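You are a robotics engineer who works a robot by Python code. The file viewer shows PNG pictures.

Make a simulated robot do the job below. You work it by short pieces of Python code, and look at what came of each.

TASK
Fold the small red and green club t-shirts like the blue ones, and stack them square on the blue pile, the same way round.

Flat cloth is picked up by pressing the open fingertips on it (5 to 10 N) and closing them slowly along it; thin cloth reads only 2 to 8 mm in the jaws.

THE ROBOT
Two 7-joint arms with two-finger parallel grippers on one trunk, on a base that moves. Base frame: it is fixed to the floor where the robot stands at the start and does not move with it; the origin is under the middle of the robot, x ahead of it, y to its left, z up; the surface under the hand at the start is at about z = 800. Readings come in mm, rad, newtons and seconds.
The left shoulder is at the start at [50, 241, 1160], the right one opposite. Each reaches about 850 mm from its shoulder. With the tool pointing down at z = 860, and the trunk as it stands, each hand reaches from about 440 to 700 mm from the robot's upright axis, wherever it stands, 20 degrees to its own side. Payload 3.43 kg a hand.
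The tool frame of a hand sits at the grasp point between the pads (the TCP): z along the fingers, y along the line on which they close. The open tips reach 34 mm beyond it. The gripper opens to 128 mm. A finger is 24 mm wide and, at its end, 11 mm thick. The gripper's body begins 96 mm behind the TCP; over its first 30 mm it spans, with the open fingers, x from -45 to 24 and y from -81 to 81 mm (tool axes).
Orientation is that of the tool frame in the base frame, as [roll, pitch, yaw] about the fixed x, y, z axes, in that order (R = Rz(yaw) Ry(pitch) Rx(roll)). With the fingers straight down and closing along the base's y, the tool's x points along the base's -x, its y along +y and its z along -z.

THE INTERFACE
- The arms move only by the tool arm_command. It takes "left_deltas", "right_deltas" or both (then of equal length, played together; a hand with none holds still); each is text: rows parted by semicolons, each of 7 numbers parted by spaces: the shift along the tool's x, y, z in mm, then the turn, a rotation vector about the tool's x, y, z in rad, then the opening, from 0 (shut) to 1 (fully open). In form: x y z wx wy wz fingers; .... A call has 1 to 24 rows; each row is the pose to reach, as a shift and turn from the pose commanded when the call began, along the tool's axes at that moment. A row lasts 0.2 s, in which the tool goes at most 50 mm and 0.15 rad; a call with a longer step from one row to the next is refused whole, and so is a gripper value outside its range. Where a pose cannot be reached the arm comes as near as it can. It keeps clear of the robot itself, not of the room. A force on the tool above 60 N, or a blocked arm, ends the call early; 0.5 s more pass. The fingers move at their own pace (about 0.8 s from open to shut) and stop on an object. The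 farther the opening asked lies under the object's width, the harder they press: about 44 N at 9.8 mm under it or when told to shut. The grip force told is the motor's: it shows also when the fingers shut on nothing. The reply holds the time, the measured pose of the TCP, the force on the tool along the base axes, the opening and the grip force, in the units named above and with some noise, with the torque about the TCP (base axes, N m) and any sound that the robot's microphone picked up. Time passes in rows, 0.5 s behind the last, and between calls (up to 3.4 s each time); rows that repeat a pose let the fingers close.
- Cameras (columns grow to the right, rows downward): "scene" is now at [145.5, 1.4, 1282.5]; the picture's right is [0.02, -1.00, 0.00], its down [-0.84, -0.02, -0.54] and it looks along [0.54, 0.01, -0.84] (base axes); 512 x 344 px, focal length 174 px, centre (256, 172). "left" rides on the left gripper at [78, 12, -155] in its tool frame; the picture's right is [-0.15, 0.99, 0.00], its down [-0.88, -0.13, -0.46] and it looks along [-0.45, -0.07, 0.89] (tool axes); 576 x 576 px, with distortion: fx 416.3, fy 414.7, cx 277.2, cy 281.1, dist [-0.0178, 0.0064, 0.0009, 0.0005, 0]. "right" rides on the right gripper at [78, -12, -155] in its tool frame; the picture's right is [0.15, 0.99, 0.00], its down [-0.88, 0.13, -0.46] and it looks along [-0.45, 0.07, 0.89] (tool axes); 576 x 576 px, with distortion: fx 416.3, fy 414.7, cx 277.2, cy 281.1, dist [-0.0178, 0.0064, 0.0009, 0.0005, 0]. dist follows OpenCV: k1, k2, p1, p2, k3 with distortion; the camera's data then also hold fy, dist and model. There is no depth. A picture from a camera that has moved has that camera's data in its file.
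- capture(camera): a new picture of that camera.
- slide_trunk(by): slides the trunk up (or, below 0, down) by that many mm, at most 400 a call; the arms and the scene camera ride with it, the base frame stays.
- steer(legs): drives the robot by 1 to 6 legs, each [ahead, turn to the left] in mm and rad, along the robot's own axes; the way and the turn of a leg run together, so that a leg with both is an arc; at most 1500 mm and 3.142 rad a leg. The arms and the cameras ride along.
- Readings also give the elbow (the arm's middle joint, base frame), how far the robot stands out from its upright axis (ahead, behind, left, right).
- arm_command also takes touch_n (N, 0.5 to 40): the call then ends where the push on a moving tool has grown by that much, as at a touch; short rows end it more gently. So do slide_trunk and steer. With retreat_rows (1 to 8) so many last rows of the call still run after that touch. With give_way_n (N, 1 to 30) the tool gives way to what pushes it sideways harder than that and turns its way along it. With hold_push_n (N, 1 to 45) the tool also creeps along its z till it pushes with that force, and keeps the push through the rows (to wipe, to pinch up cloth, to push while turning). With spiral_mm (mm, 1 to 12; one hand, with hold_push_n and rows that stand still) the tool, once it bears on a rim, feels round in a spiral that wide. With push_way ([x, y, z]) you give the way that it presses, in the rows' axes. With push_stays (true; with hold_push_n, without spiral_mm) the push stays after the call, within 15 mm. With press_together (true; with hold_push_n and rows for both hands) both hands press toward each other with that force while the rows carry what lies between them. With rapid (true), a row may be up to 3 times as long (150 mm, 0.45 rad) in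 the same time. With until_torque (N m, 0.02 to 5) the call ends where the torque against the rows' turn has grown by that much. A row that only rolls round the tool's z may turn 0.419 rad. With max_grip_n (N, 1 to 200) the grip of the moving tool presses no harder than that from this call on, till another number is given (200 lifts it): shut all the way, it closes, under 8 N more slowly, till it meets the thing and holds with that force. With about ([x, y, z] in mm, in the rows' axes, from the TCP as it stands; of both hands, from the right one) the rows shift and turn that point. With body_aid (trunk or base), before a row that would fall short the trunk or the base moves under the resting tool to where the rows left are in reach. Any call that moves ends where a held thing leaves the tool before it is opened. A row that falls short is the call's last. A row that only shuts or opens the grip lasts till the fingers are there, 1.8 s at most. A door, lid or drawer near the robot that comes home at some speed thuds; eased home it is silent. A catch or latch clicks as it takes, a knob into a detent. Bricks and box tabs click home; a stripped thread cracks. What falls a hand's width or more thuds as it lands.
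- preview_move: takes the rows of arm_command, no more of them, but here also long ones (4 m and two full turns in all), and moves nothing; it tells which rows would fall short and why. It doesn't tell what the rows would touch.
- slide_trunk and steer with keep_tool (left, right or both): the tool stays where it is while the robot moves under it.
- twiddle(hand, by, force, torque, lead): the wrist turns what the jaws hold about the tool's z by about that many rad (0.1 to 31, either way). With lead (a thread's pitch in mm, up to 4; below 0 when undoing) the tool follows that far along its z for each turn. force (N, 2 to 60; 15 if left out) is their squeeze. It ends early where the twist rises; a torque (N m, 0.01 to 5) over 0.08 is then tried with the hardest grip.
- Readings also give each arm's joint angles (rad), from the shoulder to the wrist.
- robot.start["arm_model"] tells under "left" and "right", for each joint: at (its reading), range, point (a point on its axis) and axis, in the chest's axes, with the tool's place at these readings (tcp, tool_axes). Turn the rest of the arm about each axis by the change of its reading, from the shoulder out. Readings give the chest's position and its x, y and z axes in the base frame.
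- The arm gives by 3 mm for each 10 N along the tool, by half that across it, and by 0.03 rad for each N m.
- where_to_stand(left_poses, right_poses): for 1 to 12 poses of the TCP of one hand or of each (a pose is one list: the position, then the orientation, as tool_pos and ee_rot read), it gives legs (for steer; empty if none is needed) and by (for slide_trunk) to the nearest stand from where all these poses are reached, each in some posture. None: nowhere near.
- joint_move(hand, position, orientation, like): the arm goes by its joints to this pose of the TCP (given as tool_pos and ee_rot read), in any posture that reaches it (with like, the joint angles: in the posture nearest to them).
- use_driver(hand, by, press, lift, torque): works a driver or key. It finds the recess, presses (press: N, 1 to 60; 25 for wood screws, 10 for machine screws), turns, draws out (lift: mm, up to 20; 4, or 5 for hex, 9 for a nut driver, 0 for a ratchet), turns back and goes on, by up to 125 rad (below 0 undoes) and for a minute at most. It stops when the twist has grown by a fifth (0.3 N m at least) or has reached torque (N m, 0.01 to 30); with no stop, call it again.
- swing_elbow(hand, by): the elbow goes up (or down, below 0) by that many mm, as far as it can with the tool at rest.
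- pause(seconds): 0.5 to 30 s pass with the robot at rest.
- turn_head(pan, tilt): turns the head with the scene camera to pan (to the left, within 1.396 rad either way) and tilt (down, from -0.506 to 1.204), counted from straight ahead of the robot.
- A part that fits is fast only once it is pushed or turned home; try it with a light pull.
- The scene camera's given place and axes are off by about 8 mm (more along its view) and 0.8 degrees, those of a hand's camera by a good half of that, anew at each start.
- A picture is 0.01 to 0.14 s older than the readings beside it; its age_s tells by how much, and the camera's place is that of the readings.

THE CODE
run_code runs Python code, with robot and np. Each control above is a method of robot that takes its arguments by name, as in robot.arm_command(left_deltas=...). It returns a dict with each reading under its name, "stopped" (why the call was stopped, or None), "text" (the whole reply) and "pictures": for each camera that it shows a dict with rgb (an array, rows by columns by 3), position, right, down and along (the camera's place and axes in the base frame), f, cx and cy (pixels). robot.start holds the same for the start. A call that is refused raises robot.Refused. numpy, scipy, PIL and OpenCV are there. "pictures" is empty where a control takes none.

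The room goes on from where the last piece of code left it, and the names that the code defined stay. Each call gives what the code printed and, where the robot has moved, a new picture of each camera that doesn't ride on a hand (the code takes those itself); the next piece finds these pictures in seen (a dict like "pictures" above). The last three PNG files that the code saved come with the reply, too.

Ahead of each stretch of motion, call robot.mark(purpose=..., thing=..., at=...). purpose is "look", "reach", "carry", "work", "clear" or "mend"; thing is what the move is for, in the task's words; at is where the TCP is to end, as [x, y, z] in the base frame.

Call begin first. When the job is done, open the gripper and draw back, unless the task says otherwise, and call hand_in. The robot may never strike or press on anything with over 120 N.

Request:
begin()

```text
The code runs in /workdir/runs/start0.
time: 0.0
left_tool_pos: [341.9, 148.1, 1136.7]
left_ee_rot: [3.142, 0.0, 3.14]
left_wrist_force: [0.0, 0.0, 0.0]
left_moment: [0.0, 0.0, 0.0]
left_finger_gap: 128.0
left_grasp_force: 0.1
left_joint angles: [2.178, 0.705, -1.543, 1.96, 2.168, -1.772, 1.321]
left_elbow: [254.0, 427.0, 1302.0]
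right_tool_pos: [423.4, -120.7, 1074.7]
right_ee_rot: [3.142, 0.0, -3.142]
right_wrist_force: [0.0, 0.0, 0.0]
right_moment: [0.0, 0.0, 0.0]
right_finger_gap: 128.0
right_grasp_force: 0.1
right_joint angles: [1.953, 0.569, -1.567, 1.756, -1.213, 1.714, -1.929]
right_elbow: [302.0, -392.0, 1261.0]
trunk travel left (down, up): [-331.0, 70.0]
robot x, y, heading: [-0.2, -0.5, 0.004]
stands out: [470.0, 280.0, 490.0, 450.0]
chest position: [-0.0, 0.0, 1159.5]
chest axes: [[1.0, 0.0, 0.0], [0.0, 1.0, 0.0], [0.0, 0.0, 1.0]]
head pan, tilt: [0.019, 0.997]
at 0 s; pictures: scene
```

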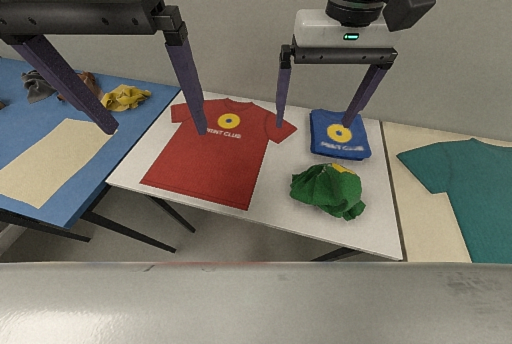

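```python
from PIL import Image
import cv2, json
print({k:(v if k not in('pictures','arm_model') else '') for k,v in robot.start.items()})
P={}
for c in ['scene','left','right']:
    r=robot.capture(camera=c)
    p=r['pictures'][c]; P[c]=p
    print(c,{k:v for k,v in p.items() if k!='rgb'})
    im=Image.fromarray(p['rgb'])
    if c=='scene': im=im.resize((1536,1032),Image.LANCZOS)
    else: im=im.resize((1152,1152),Image.LANCZOS)
    im.save(c+'.png')
print(robot.start['arm_model'])
```

```text
{'stopped': None, 'text': 'time: 0.0\nleft_tool_pos: [341.9, 148.1, 1136.7]\nleft_ee_rot: [3.142, 0.0, 3.14]\nleft_wrist_force: [0.0, 0.0, 0.0]\nleft_moment: [0.0, 0.0, 0.0]\nleft_finger_gap: 128.0\nleft_grasp_force: 0.1\nleft_joint angles: [2.178, 0.705, -1.543, 1.96, 2.168, -1.772, 1.321]\nleft_elbow: [254.0, 427.0, 1302.0]\nright_tool_pos: [423.4, -120.7, 1074.7]\nright_ee_rot: [3.142, 0.0, -3.142]\nright_wrist_force: [0.0, 0.0, 0.0]\nright_moment: [0.0, 0.0, 0.0]\nright_finger_gap: 128.0\nright_grasp_force: 0.1\nright_joint angles: [1.953, 0.569, -1.567, 1.756, -1.213, 1.714, -1.929]\nright_elbow: [302.0, -392.0, 1261.0]\ntrunk travel left (down, up): [-331.0, 70.0]\nrobot x, y, heading: [-0.2, -0.5, 0.004]\nstands out: [470.0, 280.0, 490.0, 450.0]\nchest position: [-0.0, 0.0, 1159.5]\nchest axes: [[1.0, 0.0, 0.0], [0.0, 1.0, 0.0], [0.0, 0.0, 1.0]]\nhead pan, tilt: [0.019, 0.997]', 'time': 0.0, 'left_tool_pos': [341.9, 148.1, 1136.7], 'left_ee_rot': [3.142, 0.0, 3.14], 'left_wrist_force': [0.0, 0.0, 0.0], 'left_moment': [0.0, 0.0, 0.0], 'left_finger_gap': 128.0, 'left_grasp_force': 0.1, 'left_joint angles': [2.178, 0.705, -1.543, 1.96, 2.168, -1.772, 1.321], 'left_elbow': [254.0, 427.0, 1302.0], 'right_tool_pos': [423.4, -120.7, 1074.7], 'right_ee_rot': [3.142, 0.0, -3.142],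 'right_wrist_force': [0.0, 0.0, 0.0], 'right_moment': [0.0, 0.0, 0.0], 'right_finger_gap': 128.0, 'right_grasp_force': 0.1, 'right_joint angles': [1.953, 0.569, -1.567, 1.756, -1.213, 1.714, -1.929], 'right_elbow': [302.0, -392.0, 1261.0], 'trunk travel left (down, up)': [-331.0, 70.0], 'robot x, y, heading': [-0.2, -0.5, 0.004], 'stands out': [470.0, 280.0, 490.0, 450.0], 'chest position': [-0.0, 0.0, 1159.5], 'chest axes': [[1.0, 0.0, 0.0], [0.0, 1.0, 0.0], [0.0, 0.0, 1.0]], 'head pan, tilt': [0.019, 0.997], 'pictures': '', 'arm_model': ''}
scene {'position': array([ 145.5,    1.4, 1282.5]), 'right': array([ 0.0188, -0.9998,  0.    ]), 'down': array([-0.8394, -0.0158, -0.5433]), 'along': array([ 0.5432,  0.0102, -0.8396]), 'f': 174.2, 'cx': 256.0, 'cy': 172.0, 'age_s': 0.04}
left {'position': array([ 263.9,  159.7, 1291.8]), 'right': array([0.148, 0.989, 0.001]), 'down': array([ 0.8806, -0.1322,  0.4549]), 'along': array([ 0.45  , -0.0665, -0.8905]), 'f': 416.3, 'cx': 277.2, 'cy': 281.1, 'fy': 414.7, 'dist': array([-0.0178,  0.0064,  0.0009,  0.0005,  0.    ]), 'model': 'radial', 'age_s': 0.031}
right {'position': array([ 345. , -132.3, 1230.8]), 'right': array([-0.1464,  0.9893,  0.0024]), 'down': array([0.8811, 0.1294, 0.455 ]), 'along': array([ 0.4498,  0.0687, -0.8905]), 'f': 416.3, 'cx': 277.2, 'cy': 281.1, 'fy': 414.7, 'dist': array([-0.0178,  0.0064,  0.0009,  0.0005,  0.    ]), 'model': 'radial', 'age_s': 0.046}
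{'left': {'at': [2.17765, 0.70564, -1.54217, 1.95983, 2.16735, -1.77081, 1.32121], 'range': [[-1.15192, 2.96706], [-0.40143, 2.56563], [-2.56563, 2.56563], [0.03491, 2.51327], [-2.86234, 2.86234], [-2.00713, 2.00713], [-3.00197, 3.00197]], 'point': [[50.0, 176.8, 0.0], [50.0, 241.2, 0.0], [108.1, 301.5, 40.4], [254.2, 427.0, 142.4], [292.7, 342.0, 172.6], [341.8, 148.2, 213.2], [341.8, 148.2, 158.2]], 'axis': [[0.0, -1.0, 0.0], [-0.5703, 0.0, 0.8215], [-0.6253, -0.6486, -0.4341], [0.5853, -0.0218, -0.8105], [-0.2404, 0.95, -0.1992], [-0.9694, -0.2454, -0.0003], [-0.0004, 0.0005, 1.0]], 'slides': [False, False, False, False, False, False, False], 'tcp': [341.9, 148.1, -22.8], 'tool_axes': [[-1.0, 0.0017, -0.0004], [0.0017, 1.0, -0.0005], [0.0004, -0.0005, -1.0]]}, 'right': {'at': [1.9525, 0.56968, -1.56696, 1.75632, -1.21335, 1.71356, -1.92824], 'range': [[-1.15192, 2.96706], [-0.40143, 2.56563], [-2.56563, 2.56563], [0.03491, 2.51327], [-2.86234, 2.86234], [-2.00713, 2.00713], [-3.00197, 3.00197]], 'point': [[50.0, -176.7, 0.0], [50.0, -241.1, 0.0], [122.7, -291.3, 29.2], [302.3, -391.5, 101.3], [352.7, -310.0, 122.0], [423.4, -120.9, 151.1], [423.4, -120.8, 96.1]], 'axis': [[0.0, -1.0, 0.0], [0.3724, 0.0, -0.9281], [0.7815, -0.5393, 0.3136], [-0.3743, -0.0032, 0.9273], [0.3464, 0.9271, 0.1431], [-0.9368, 0.35, 0.0003], [0.0, 0.0008, -1.0]], 'slides': [False, False, False, False, False, False, False], 'tcp': [423.4, -120.7, -84.9], 'tool_axes': [[-1.0, 0.0002, 0.0], [0.0002, 1.0, 0.0008], [0.0, 0.0008, -1.0]]}}
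at 0 s; pictures: scene.png, left.png, right.png
```

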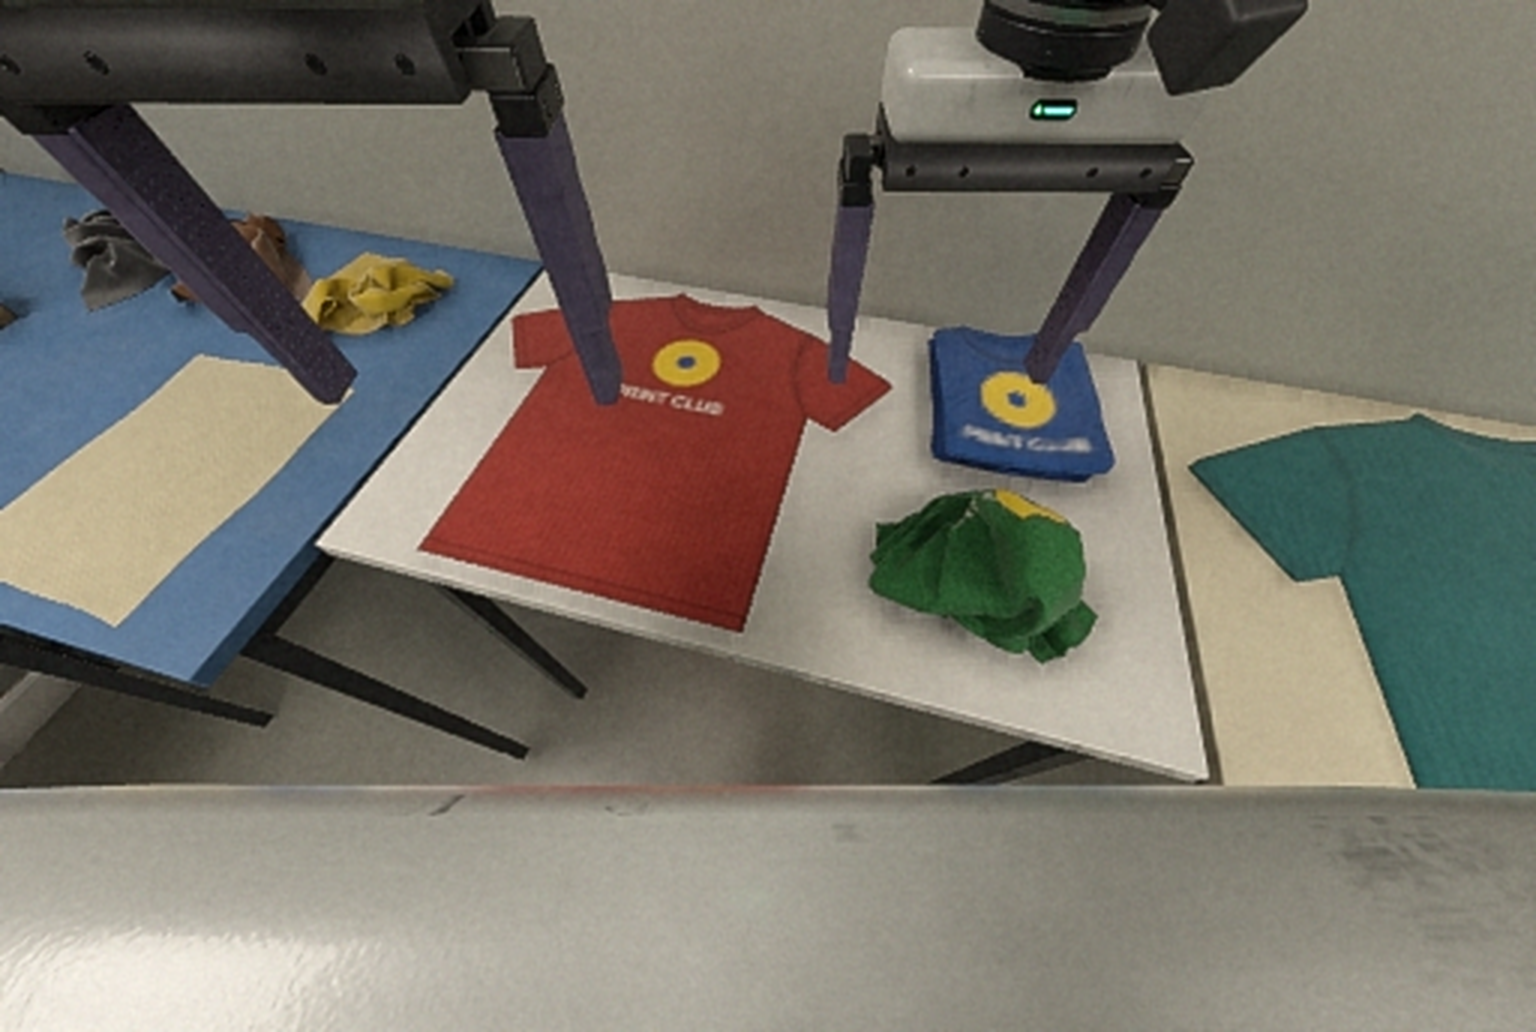

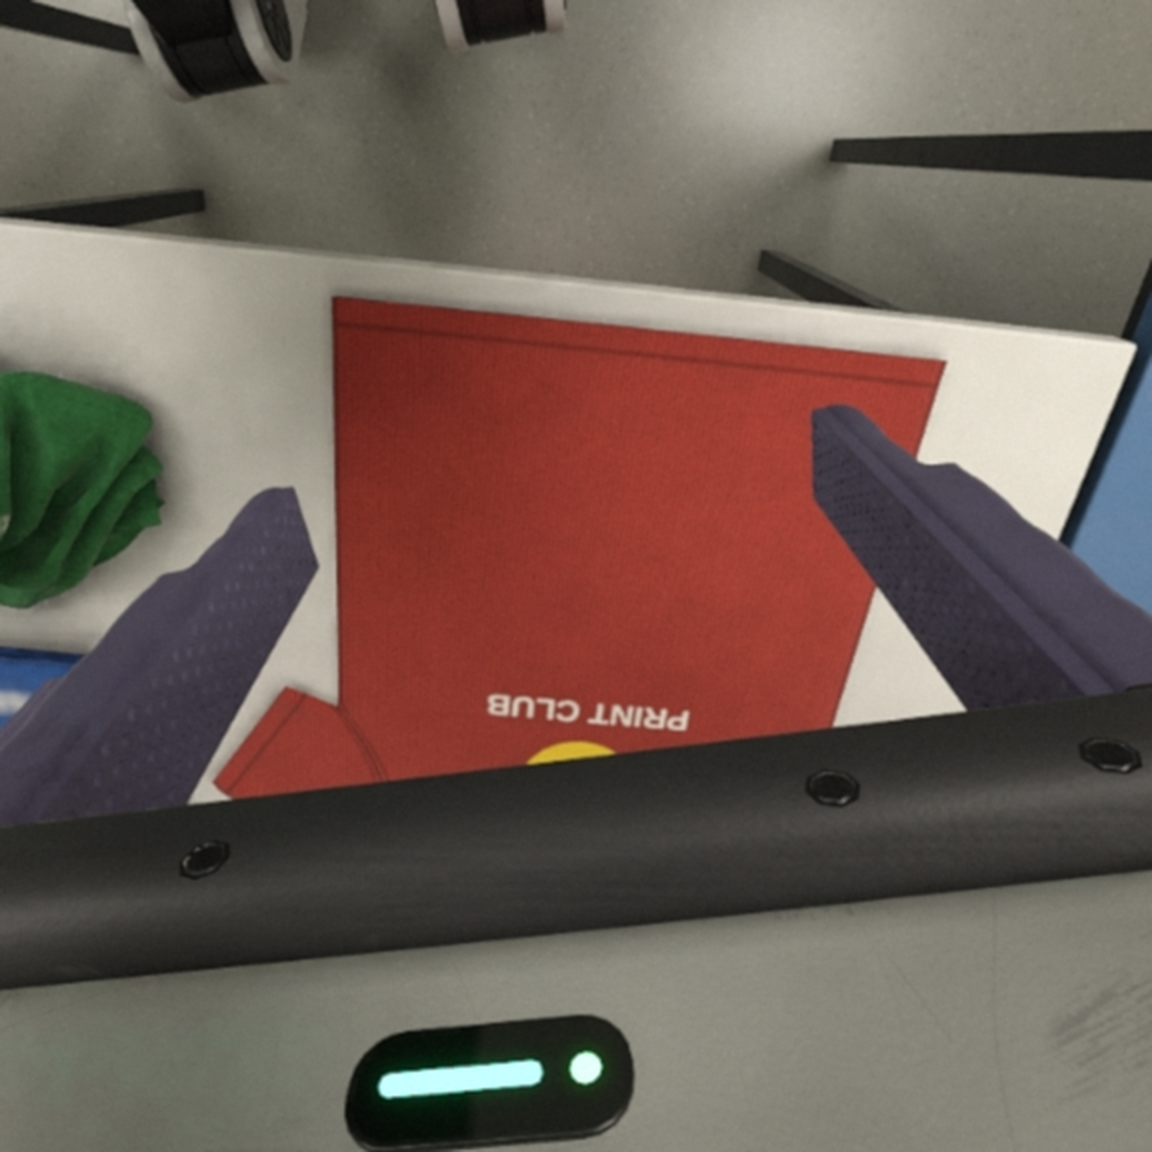

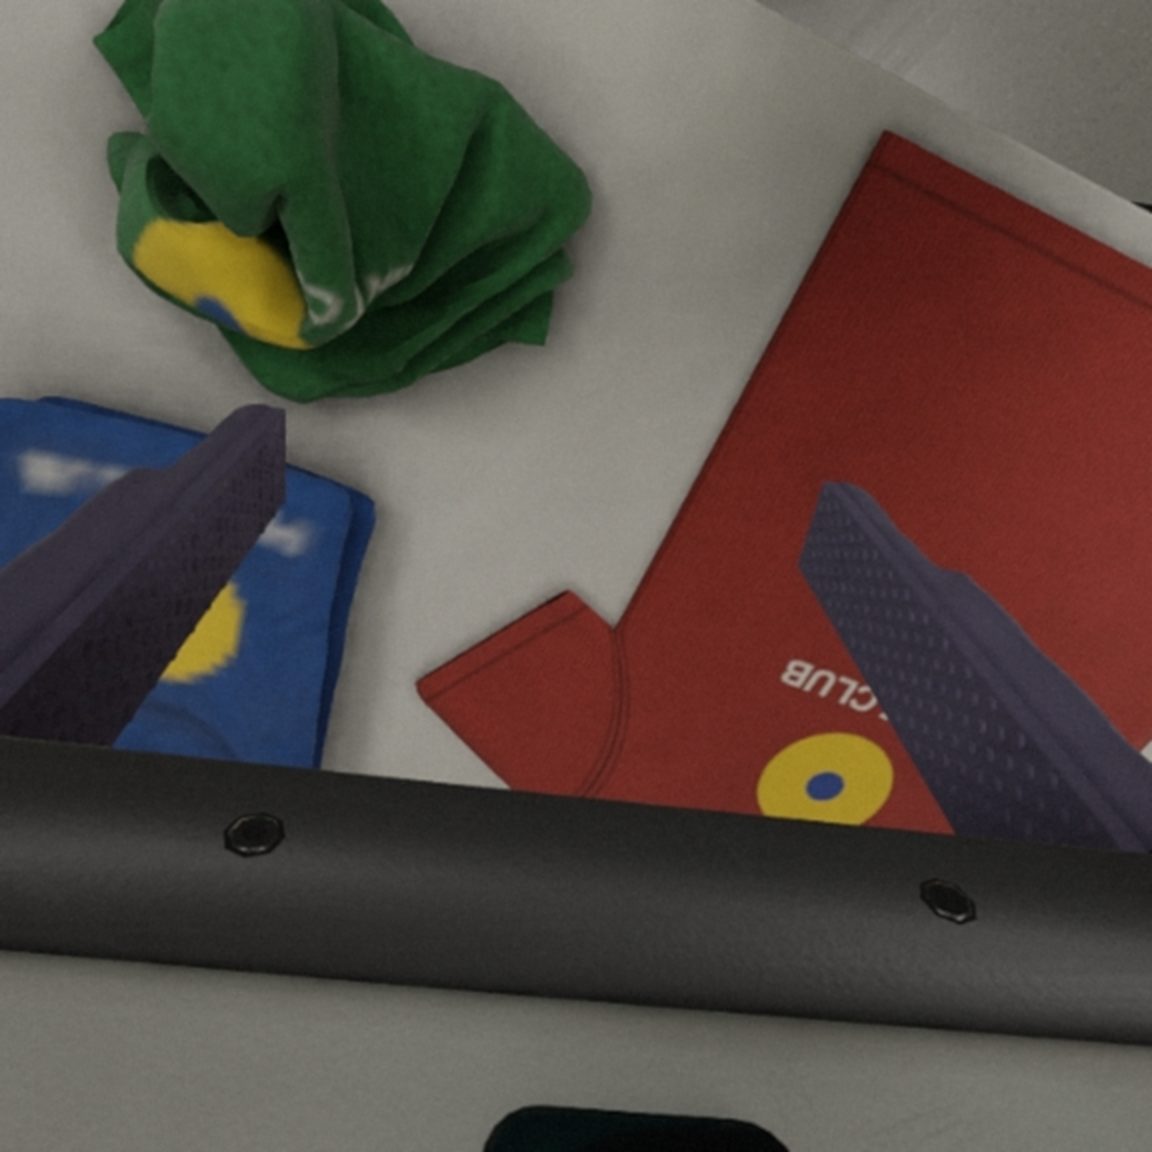

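```python
from scipy.spatial.transform import Rotation as Rot
from PIL import ImageDraw
def proj(p,X):
    X=np.asarray(X,float); d=X-np.array(p['position'])
    z=d@p['along']; x=(d@p['right'])/z; y=(d@p['down'])/z
    if 'dist' in p and p['dist'] is not None:
        k1,k2,p1,p2,k3=p['dist']; r2=x*x+y*y; s=1+k1*r2+k2*r2*r2+k3*r2**3
        x,y=x*s+2*p1*x*y+p2*(r2+2*x*x), y*s+p1*(r2+2*y*y)+2*p2*x*y
    u=p['f']*x+p['cx']; v=p.get('fy',p['f'])*y+p['cy']
    u=np.where(z>1,u,-1e4)
    return np.stack([u,v],-1)
def ray(p,u,v):
    x=(u-p['cx'])/p['f']; y=(v-p['cy'])/p.get('fy',p['f'])
    if 'dist' in p and p['dist'] is not None:
        K=np.array([[p['f'],0,p['cx']],[0,p['fy'],p['cy']],[0,0,1]])
        x,y=cv2.undistortPoints(np.array([[[u,v]]],float),K,np.array(p['dist'],float))[0,0]
    d=np.array(p['along'])+x*np.array(p['right'])+y*np.array(p['down'])
    return d/np.linalg.norm(d)
def bp(p,u,v,z=800):
    d=ray(p,u,v); o=np.array(p['position']); return o+d*(z-o[2])/d[2]
def tri(obs):
    A=np.zeros((3,3));b=np.zeros(3)
    for p,u,v in obs:
        d=ray(p,u,v);M=np.eye(3)-np.outer(d,d);A+=M;b+=M@np.array(p['position'])
    X=np.linalg.solve(A,b)
    return X,[np.round(proj(p,X)-[u,v],1) for p,u,v in obs]
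def ortho(p,x0,x1,y0,y1,z=800,s=1.2,org=(0,0),ang=0,grid=50,name=None):
    # picture up = +x (rotated frame), left = +y
    xs=x1-np.arange(int((x1-x0)*s))/s; ys=y1-np.arange(int((y1-y0)*s))/s
    XX,YY=np.meshgrid(xs,ys,indexing='ij')
    c,sn=np.cos(ang),np.sin(ang)
    X=np.stack([org[0]+c*XX-sn*YY,org[1]+sn*XX+c*YY,np.full_like(XX,z)],-1)
    uv=proj(p,X).astype(np.float32)
    im=cv2.remap(p['rgb'],uv[...,0],uv[...,1],cv2.INTER_CUBIC)
    I=Image.fromarray(im)
    if grid:
        D=ImageDraw.Draw(I,'RGBA')
        for x in range(int(np.ceil(x0/grid))*grid,int(x1)+1,grid):
            D.line([(0,(x1-x)*s),(I.width,(x1-x)*s)],fill=(0,255,255,70)); D.text((2,(x1-x)*s),str(x),fill=(255,255,0,255))
        for y in range(int(np.ceil(y0/grid))*grid,int(y1)+1,grid):
            D.line([((y1-y)*s,0),((y1-y)*s,I.height)],fill=(0,255,255,70)); D.text(((y1-y)*s+2,2),str(y),fill=(255,255,0,255))
    if name: I.save(name)
    return I
P0=dict(P)
for c in P: ortho(P[c],150,950,-650,600,s=1.1,name='o_'+c+'.png')
print(tri([(P['scene'],742/3,631/3),(P['left'],333/2,297/2),(P['right'],886/2,130/2)]))
print(tri([(P['left'],333/2,297/2),(P['right'],886/2,130/2)]))
print(tri([(P['left'],215/2,782/2),(P['right'],417/2,686/2)]))
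print(tri([(P['left'],288/2,687/2),(P['right'],570/2,590/2)]))
```

```text
(array([321.99229903,  24.16709326, 802.19854987]), [array([1.9, 0.9]), array([-0.1, -2.1]), array([4.3, 6. ])])
(array([321.11726167,  21.34563551, 797.63101068]), [array([-1.8, -3.1]), array([-0.1,  4.5])])
(array([ 673.10296323, -173.0479511 ,  785.70301304]), [array([-0.1, -0.3]), array([-0. ,  0.4])])
(array([587.00638506, -85.8281943 , 791.19529989]), [array([-0.5, -1.6]), array([0. , 1.9])])
at 0 s; pictures: o_scene.png, o_left.png, o_right.png
```

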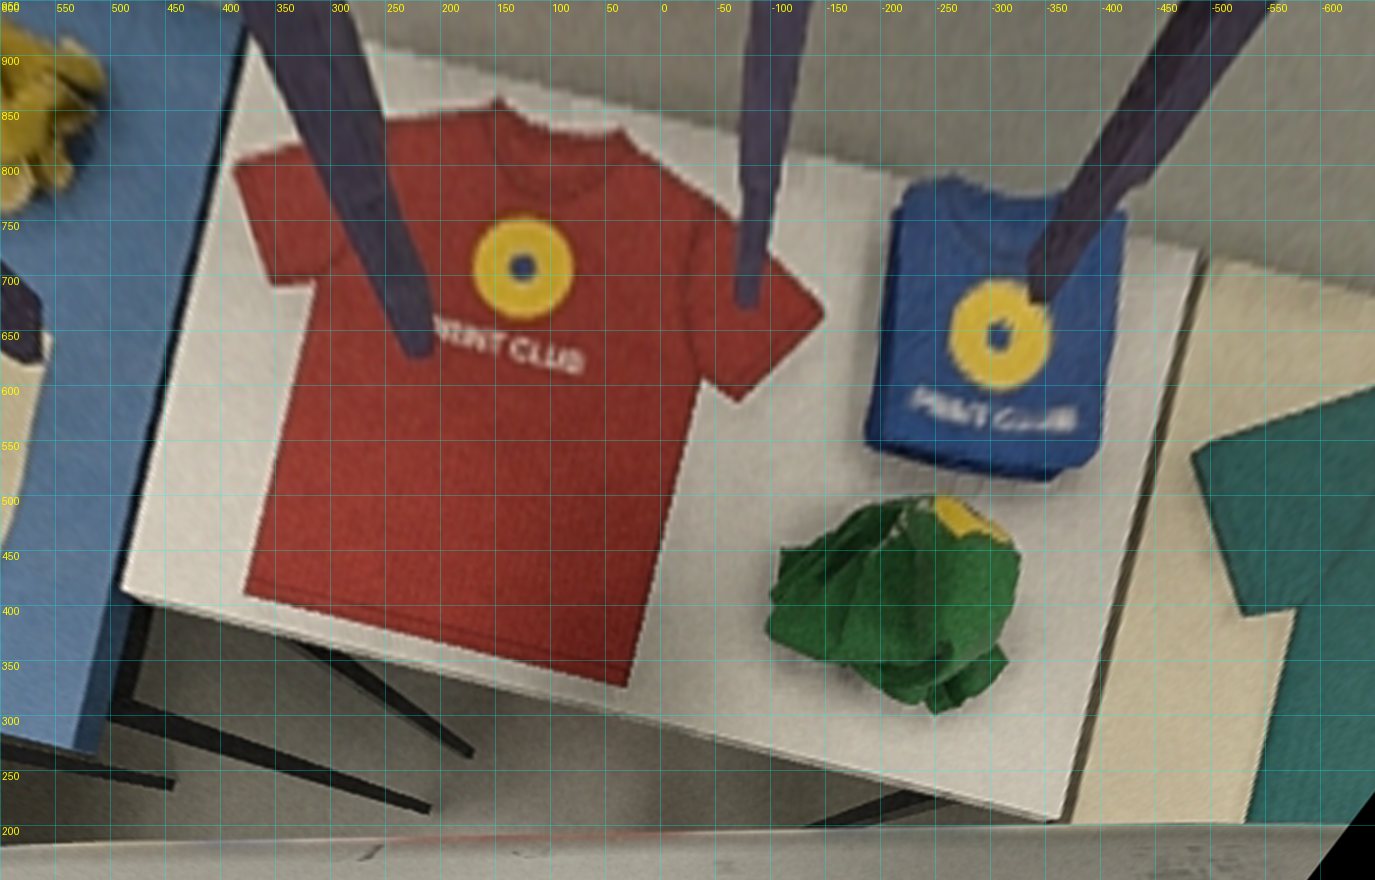

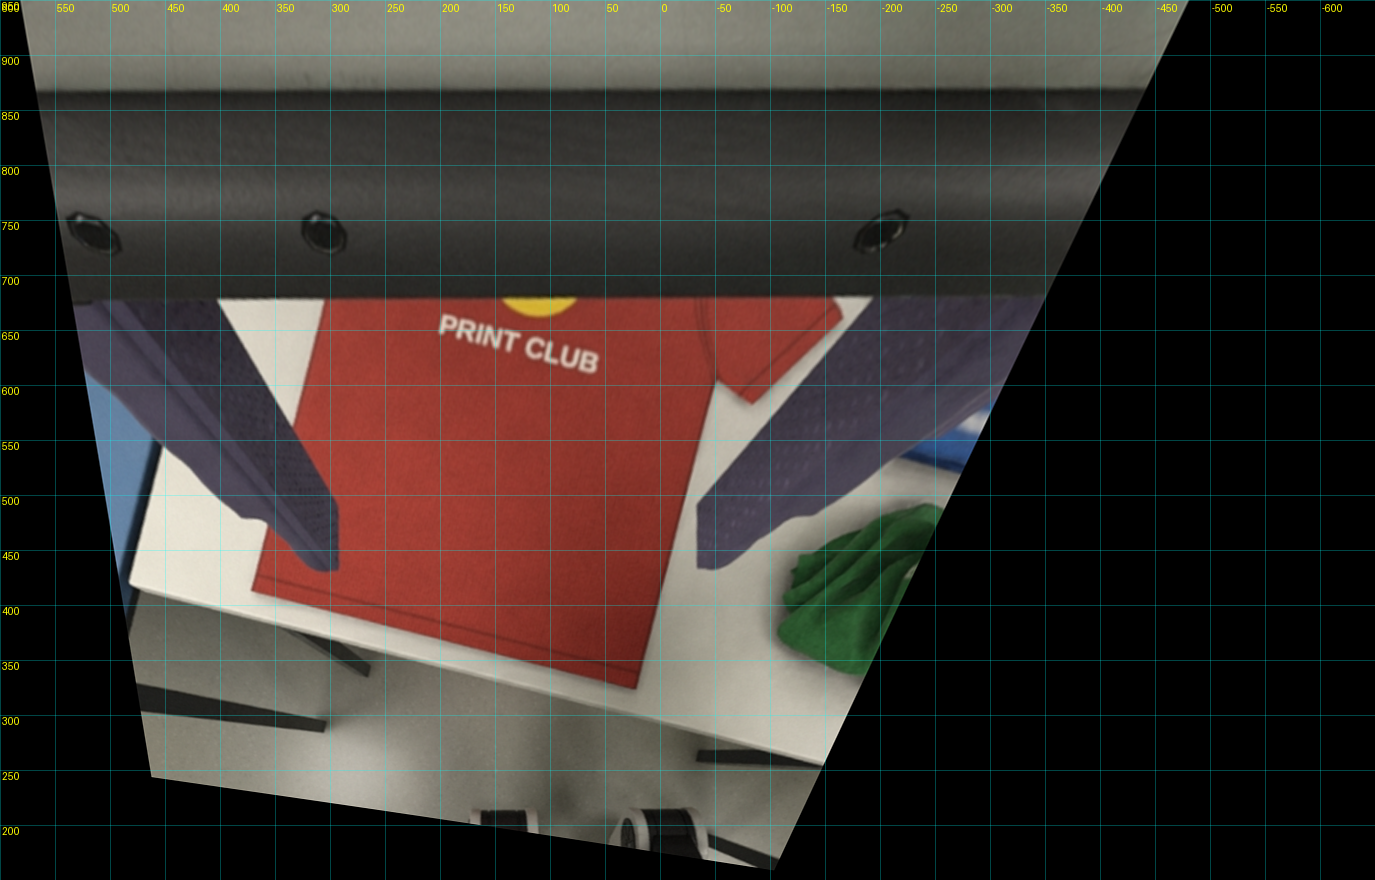

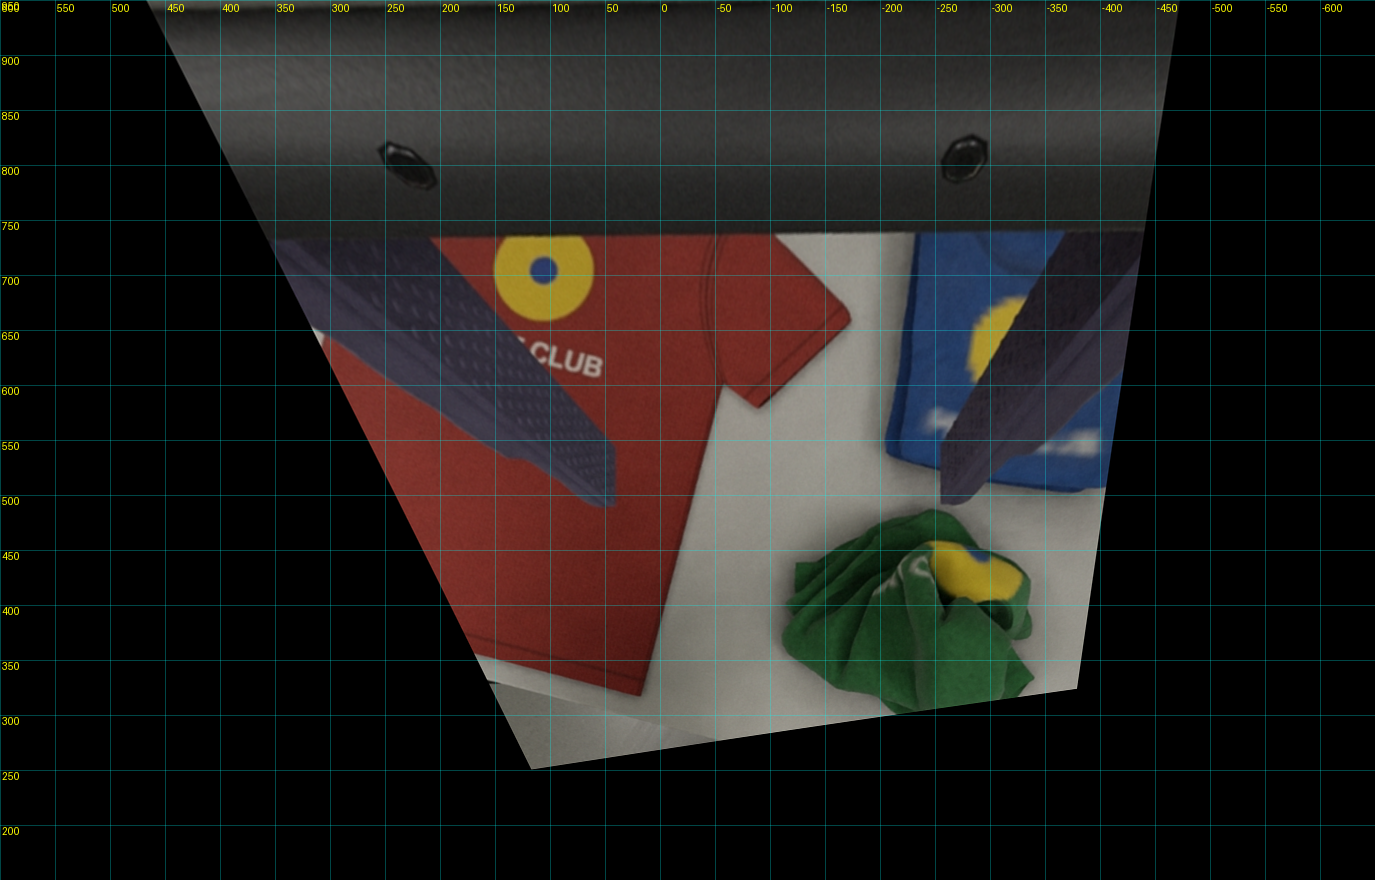

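```python
import time
ANG=np.radians(-14.4)
def T2B(u,v,z=None):
    c,s=np.cos(ANG),np.sin(ANG); p=[c*u-s*v,s*u+c*v]
    return np.array(p if z is None else p+[z],float)
def B2T(p):
    c,s=np.cos(ANG),np.sin(ANG); return np.array([c*p[0]+s*p[1],-s*p[0]+c*p[1]]+list(p[2:]),float)
for nm,(u,v) in dict(wheel1=(230/2,95/2),wheel2=(505/2,45/2),legL=(833/2,152/2),legR=(203/2,200/2),legL2=(762/2,260/2)).items():
    for z in (0,60): print(nm,z,bp(P0['left'],u,v,z).round(),B2T(bp(P0['left'],u,v,z)).round())
ortho(P0['scene'],100,900,-400,700,s=1.3,ang=ANG,name='o_scene.png')
ortho(P0['right'],250,850,-350,350,s=2,ang=ANG,name='o_right.png')
t=time.time()
print(robot.preview_move(left_deltas="0 0 300 0 0 0 1"))
print(time.time()-t)
print(robot.where_to_stand(left_poses=[[350,0,834,3.1416,0,3.1416]]))
print(time.time()-t)
```

```text
wheel1 0 [ 142. -268.    0.] [ 204. -224.    0.]
wheel1 60 [ 147. -248.   60.] [ 204. -203.   60.]
wheel2 0 [141. 113.   0.] [108. 144.   0.]
wheel2 60 [146. 115.  60.] [113. 148.  60.]
legL 0 [335. 544.   0.] [189. 610.   0.]
legL 60 [332. 526.  60.] [190. 592.  60.]
legR 0 [ 263. -348.    0.] [ 342. -272.    0.]
legR 60 [ 263. -324.   60.] [ 336. -249.   60.]
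legL2 0 [465. 440.   0.] [341. 542.   0.]
legL2 60 [456. 427.  60.] [336. 527.  60.]
{'stopped': None, 'text': 'every row is in reach', 'every row is in reach': '', 'pictures': {}}
0.0683143138885498
{'stopped': None, 'text': 'legs: []\nby: 0.0', 'legs': [], 'by': 0.0, 'pictures': {}}
0.18975090980529785
at 0 s; pictures: scene, o_scene.png, o_right.png
```

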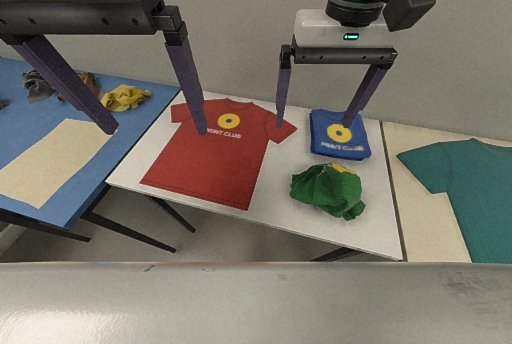

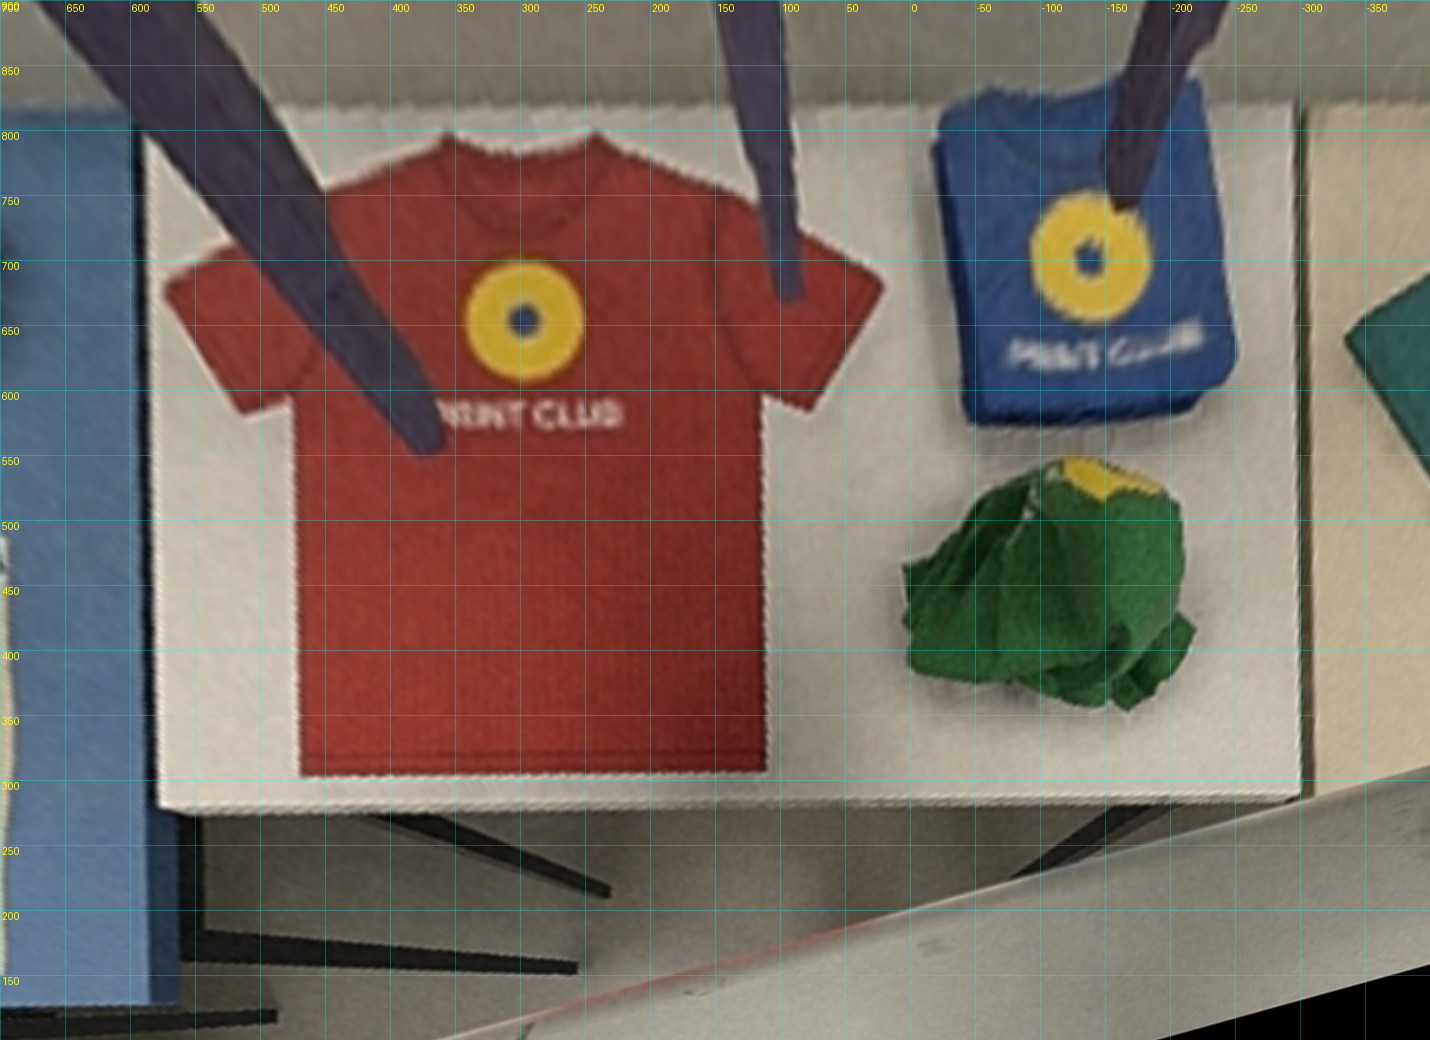

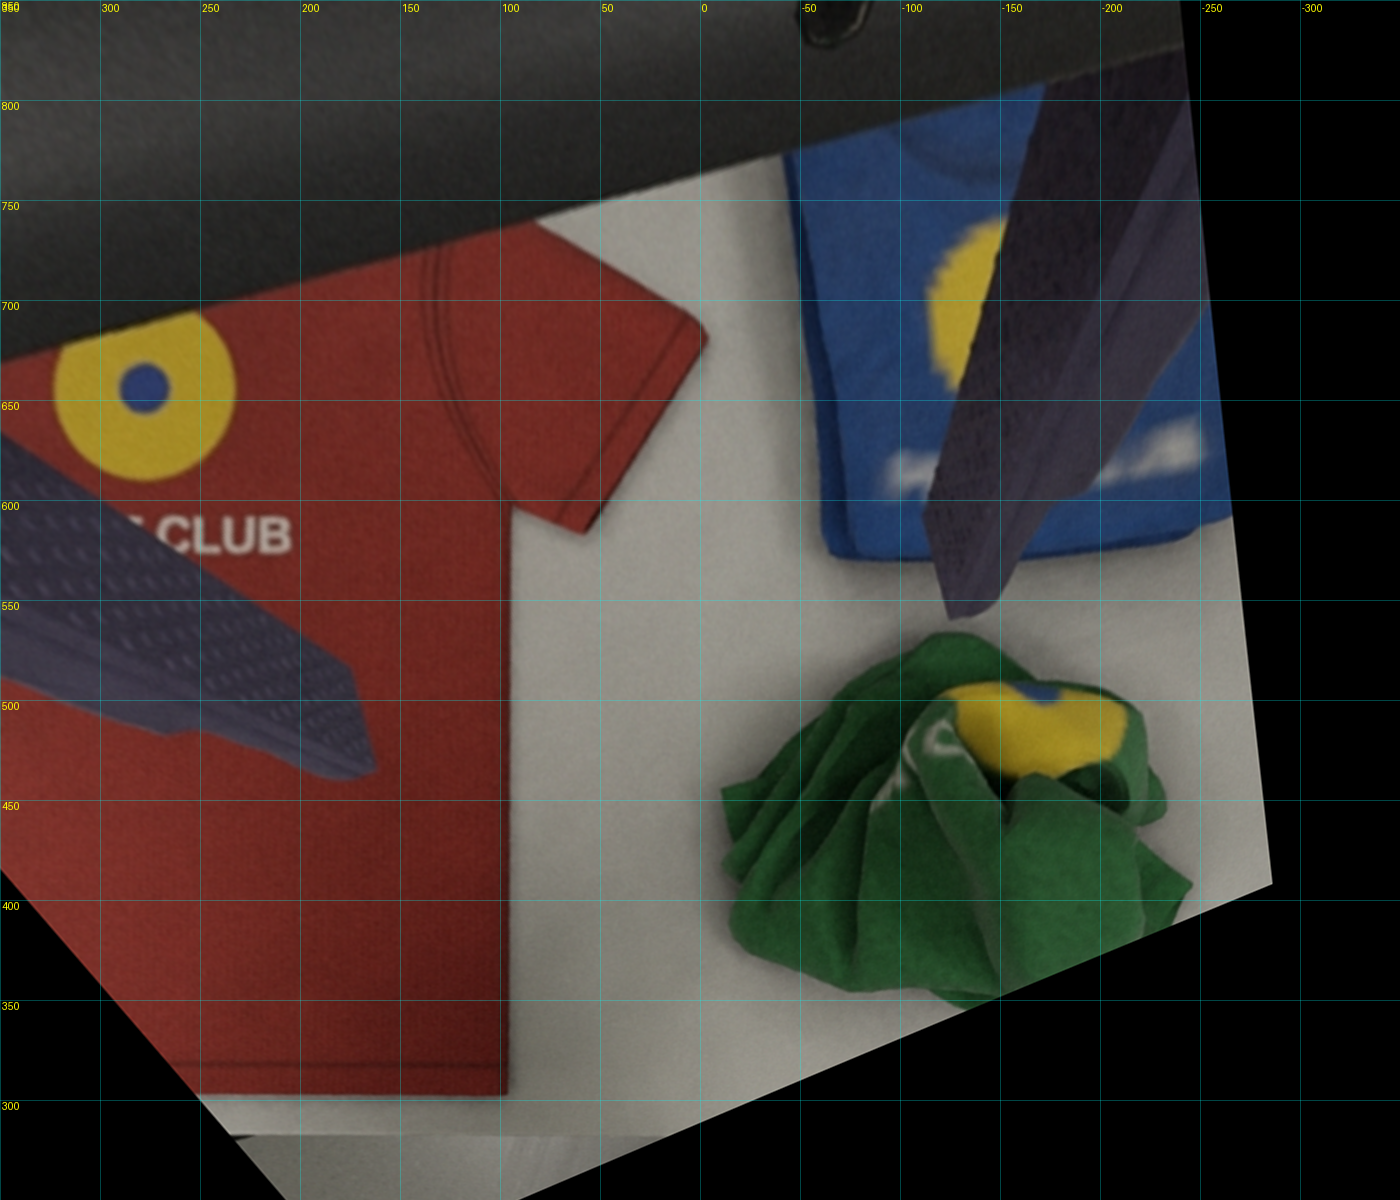

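```python
R0=np.diag([-1.,1,-1])
def Rz(a): return Rot.from_euler('z',a,degrees=True).as_matrix()
def Ry(a): return Rot.from_euler('y',a,degrees=True).as_matrix()
def Rx(a): return Rot.from_euler('x',a,degrees=True).as_matrix()
def rpy(R): return Rot.from_matrix(R).as_euler('xyz')
def Rof(e): return Rot.from_euler('xyz',e).as_matrix()
S=dict(robot.start)
def row(p0,Ra,p,R,g):
    d=Ra.T@(np.array(p)-p0); w=Rot.from_matrix(Ra.T@R).as_rotvec()
    return ' '.join('%.2f'%a for a in d)+' '+' '.join('%.4f'%a for a in w)+' %.4f'%g
def reach(hand,p,R):
    r=robot.where_to_stand(**{hand+'_poses':[list(map(float,p))+list(map(float,rpy(R)))]})
    return r
t=time.time()
for tilt in (0,30):
  print('tilt',tilt)
  ys=[-250,-150,-50,50,150,250,350,450]
  print('     ',ys)
  for x in (250,300,350,400,500,600,650,700,750,800):
    out=[]
    for y in ys:
        r=reach('left',[x,y,834],Ry(-tilt)@R0)
        out.append('  ok ' if (r.get('legs')==[] and r.get('by')==0) else ('%5d'%r['by'] if r.get('legs')==[] else '  -- '))
    print(x,' '.join(out))
print(time.time()-t)
```

```text
tilt 0
      [-250, -150, -50, 50, 150, 250, 350, 450]
250   --    ok    ok    ok    ok    --    ok    ok 
300   --    ok    ok    ok    ok    ok    ok    ok 
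350   --    --    ok    ok    ok    ok    ok    ok 
400   --    --    --    ok    ok    ok    ok    ok 
500   --    --    --   -100   ok    ok    ok    -- 
600   --    --    --    --    --    --    --    -- 
650   --    --    --    --    --    --    --    -- 
700   --    --    --    --    --    --    --    -- 
750   --    --    --    --    --    --    --    -- 
800   --    --    --    --    --    --    --    -- 
tilt 30
      [-250, -150, -50, 50, 150, 250, 350, 450]
250   --    --    --    --    --    --    --    ok 
300   --    --    --    --    --    --    --    ok 
350   --    ok    ok    ok    ok    --    ok    ok 
400   --    ok    ok    ok    ok    ok    ok    ok 
500   --    --    --    ok    ok    ok    ok    ok 
600   --    --    --    ok    ok    ok    ok   -100
650   --    --    --    --   -100  -100   --    -- 
700   --    --    --    --    --    --    --    -- 
750   --    --    --    --    --    --    --    -- 
800   --    --    --    --    --    --    --    -- 
18.355224132537842
at 0 s; pictures: scene
```

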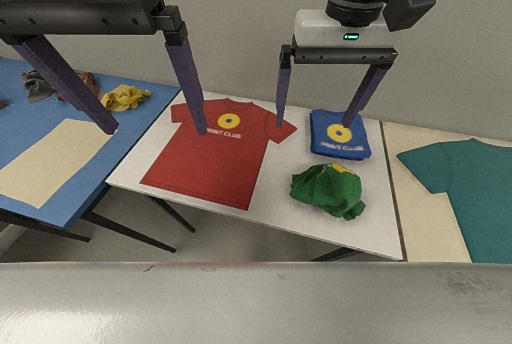

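```python
AM=robot.start['arm_model']
def fk(hand,q,full=False):
    m=AM[hand]; R=np.eye(3); t=np.zeros(3); pts=[]; axs=[]
    for i in range(7):
        a=np.array(m['axis'][i]);a=a/np.linalg.norm(a); p=np.array(m['point'][i])
        pts.append(R@p+t); axs.append(R@a)
        Ri=Rot.from_rotvec(a*(q[i]-m['at'][i])).as_matrix()
        t=t+R@(p-Ri@p); R=R@Ri
    tcp=R@np.array(m['tcp'])+t; Rt=R@np.array(m['tool_axes']).T
    return (tcp,Rt,np.array(pts),np.array(axs)) if full else (tcp,Rt)
def prev1(hand,p,R):
    p0=np.array(S[hand+'_tool_pos']);Ra=Rof(S[hand+'_ee_rot'])
    return robot.preview_move(**{hand+'_deltas':row(p0,Ra,p,R,1)})['text']
for p,tl in [([650,240,834],0),([700,240,834],0),([300,100,834],0),([250,100,834],0),([300,100,834],30),([800,240,825],45),([780,100,825],45),([740,0,825],45),([350,-100,834],0)]:
    print(p,tl,prev1('left',p,Ry(-tl)@R0))
```

```text
[650, 240, 834] 0 every row is in reach
[700, 240, 834] 0 left hand would fall short: row 1 (row 1: joint 4 at its end (1 is at the shoulder); short by 55.0 mm and 0.0 rad; no clear posture reaches the last pose from here; it does with the base 100.0 mm ahead and 0.0 to the left; it does with the tool turned by [0.0, -0.524, 0.0] rad about the base axes; with body_aid the robot looks for a place from which the rows are in reach)
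[300, 100, 834] 0 every row is in reach
[250, 100, 834] 0 every row is in reach
[300, 100, 834] 30 left hand would fall short: row 1 (row 1: joint 4 at its end (1 is at the shoulder); short by 111.0 mm and 0.192 rad; the last pose is in reach with the trunk moved by 50.0 mm; with body_aid the robot looks for a place from which the rows are in reach)
[800, 240, 825] 45 every row is in reach
[780, 100, 825] 45 every row is in reach
[740, 0, 825] 45 every row is in reach
[350, -100, 834] 0 every row is in reach
at 0 s; pictures: scene
```

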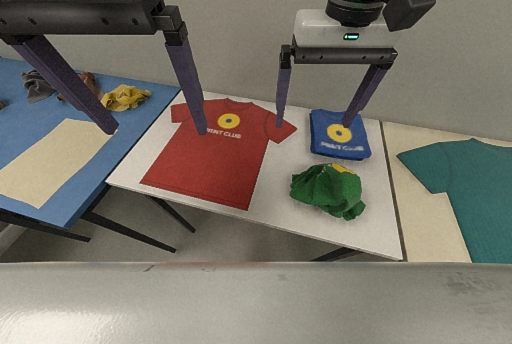

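```python
def okrow(tx): 
    if tx.startswith('every'): return '  ok '
    import re
    m=re.search(r'short by ([\d.]+)',tx)
    return ('%4d'%float(m.group(1)) if m else '   ?')+('j' if 'at its end' in tx else 's')
for tilt in (0,20,45):
  print('tilt',tilt)
  ys=[-300,-200,-100,0,100,200,300,400,500]
  print('   ',' '.join('%5d'%y for y in ys))
  for x in (250,300,350,400,500,600,650,700,750,800):
    print(x,' '.join(okrow(prev1('left',[x,y,834],Ry(-tilt)@R0)) for y in ys))
print('pile disc',tri([(P0['scene'],1018/3,399/3),(P0['right'],130/2,635/2)]))
print('green blue dot',tri([(P0['left'],0,0),(P0['right'],0,0)])[0]*0)
print('green corner',tri([(P0['left'],160/2,522/2),(P0['right'],545/2,344/2)]))
Image.fromarray(P0['right']['rgb'][0:230,20:320]).resize((1500,1150),Image.LANCZOS).point(lambda v:min(255,int(255*(v/255)**0.65))).save('g1.png')
Image.fromarray(P0['scene']['rgb'][100:230,280:390]).resize((1100,1300),Image.LANCZOS).point(lambda v:min(255,int(255*(v/255)**0.75))).save('g2.png')
```

```text
tilt 0
     -300  -200  -100     0   100   200   300   400   500
250  162s   59s   ok    ok    ok    58j   88j   ok    ok 
300  247s   56s   ok    ok    ok    ok    ok    ok    ok 
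350  252s   53s   ok    ok    ok    ok    ok    ok    ok 
400  318s  228s  134s   ok    ok    ok    ok    ok    ok 
500  354s  268s  167s   ok    ok    ok    ok    ok    ok 
600  376s  264s   63s   ok    ok    ok    ok    ok     4s
650  389s  182s  108s   50s   14j   ok    ok    19s   59s
700  296s  221s  154s  104s   72s   56s   58s   78s  114s
750  331s  261s  202s  157s  128s  114j  116s  135s  167s
800  368s  302s  248s  208s  182s  170s  172s  189s  220s
tilt 20
     -300  -200  -100     0   100   200   300   400   500
250  206s  175s  149s  131s  126j  164j  191j  221j  213j
300  173s   70s   ok    ok    ok   121j  147j  148j   ok 
350  160s   56s   ok    ok    ok    ok    ok    ok    ok 
400  173s   47s   ok    ok    ok    ok    ok    ok    ok 
500  345s  256s  163s   ok    ok    ok    ok    ok    ok 
600  376s  291s  180s   ok    ok    ok    ok    ok    ok 
650  390s  303s   42s   ok    ok    ok    ok    ok    ok 
700  407s  173s   89s   22s   ok    ok    ok    ok    29s
750  405s  213s  139s   81s   44s   24s   25s   48s   88s
800  332s  255s  190s  140s  107s   90s   91s  111s  146s
tilt 45
     -300  -200  -100     0   100   200   300   400   500
250  309s  265s  226s  196s  190j  205j  231j  270j  314j
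300  210s  149s  128s  109s  163j  183j  211j  248j  286j
350  184s   91s   ok    ok   120j  161j  189j  220j  220j
400  173s   81s   ok    ok    ok   118j  152j   ok    ok 
500  164s   61s   ok    ok    ok    ok    ok    ok    ok 
600  370s  288s  185s   ok    ok    ok    ok    ok    ok 
650  392s  312s  198s   ok    ok    ok    ok    ok    ok 
700  408s  329s  200s   ok    ok    ok    ok    ok    ok 
750  426s  340s   68s   ok    ok    ok    ok    ok    ok 
800  446s  197s  114s   52s   12s   ok    ok    17s   58s
pile disc (array([ 686.59802432, -356.01871363,  754.05381643]), [array([3.9, 0.7]), array([11.6,  4.1])])
green blue dot [0. 0. 0.]
green corner (array([ 439.46624447, -121.85782522,  807.80629406]), [array([-1.1, -1.9]), array([0.2, 2.8])])
at 0 s; pictures: scene, g1.png, g2.png
```

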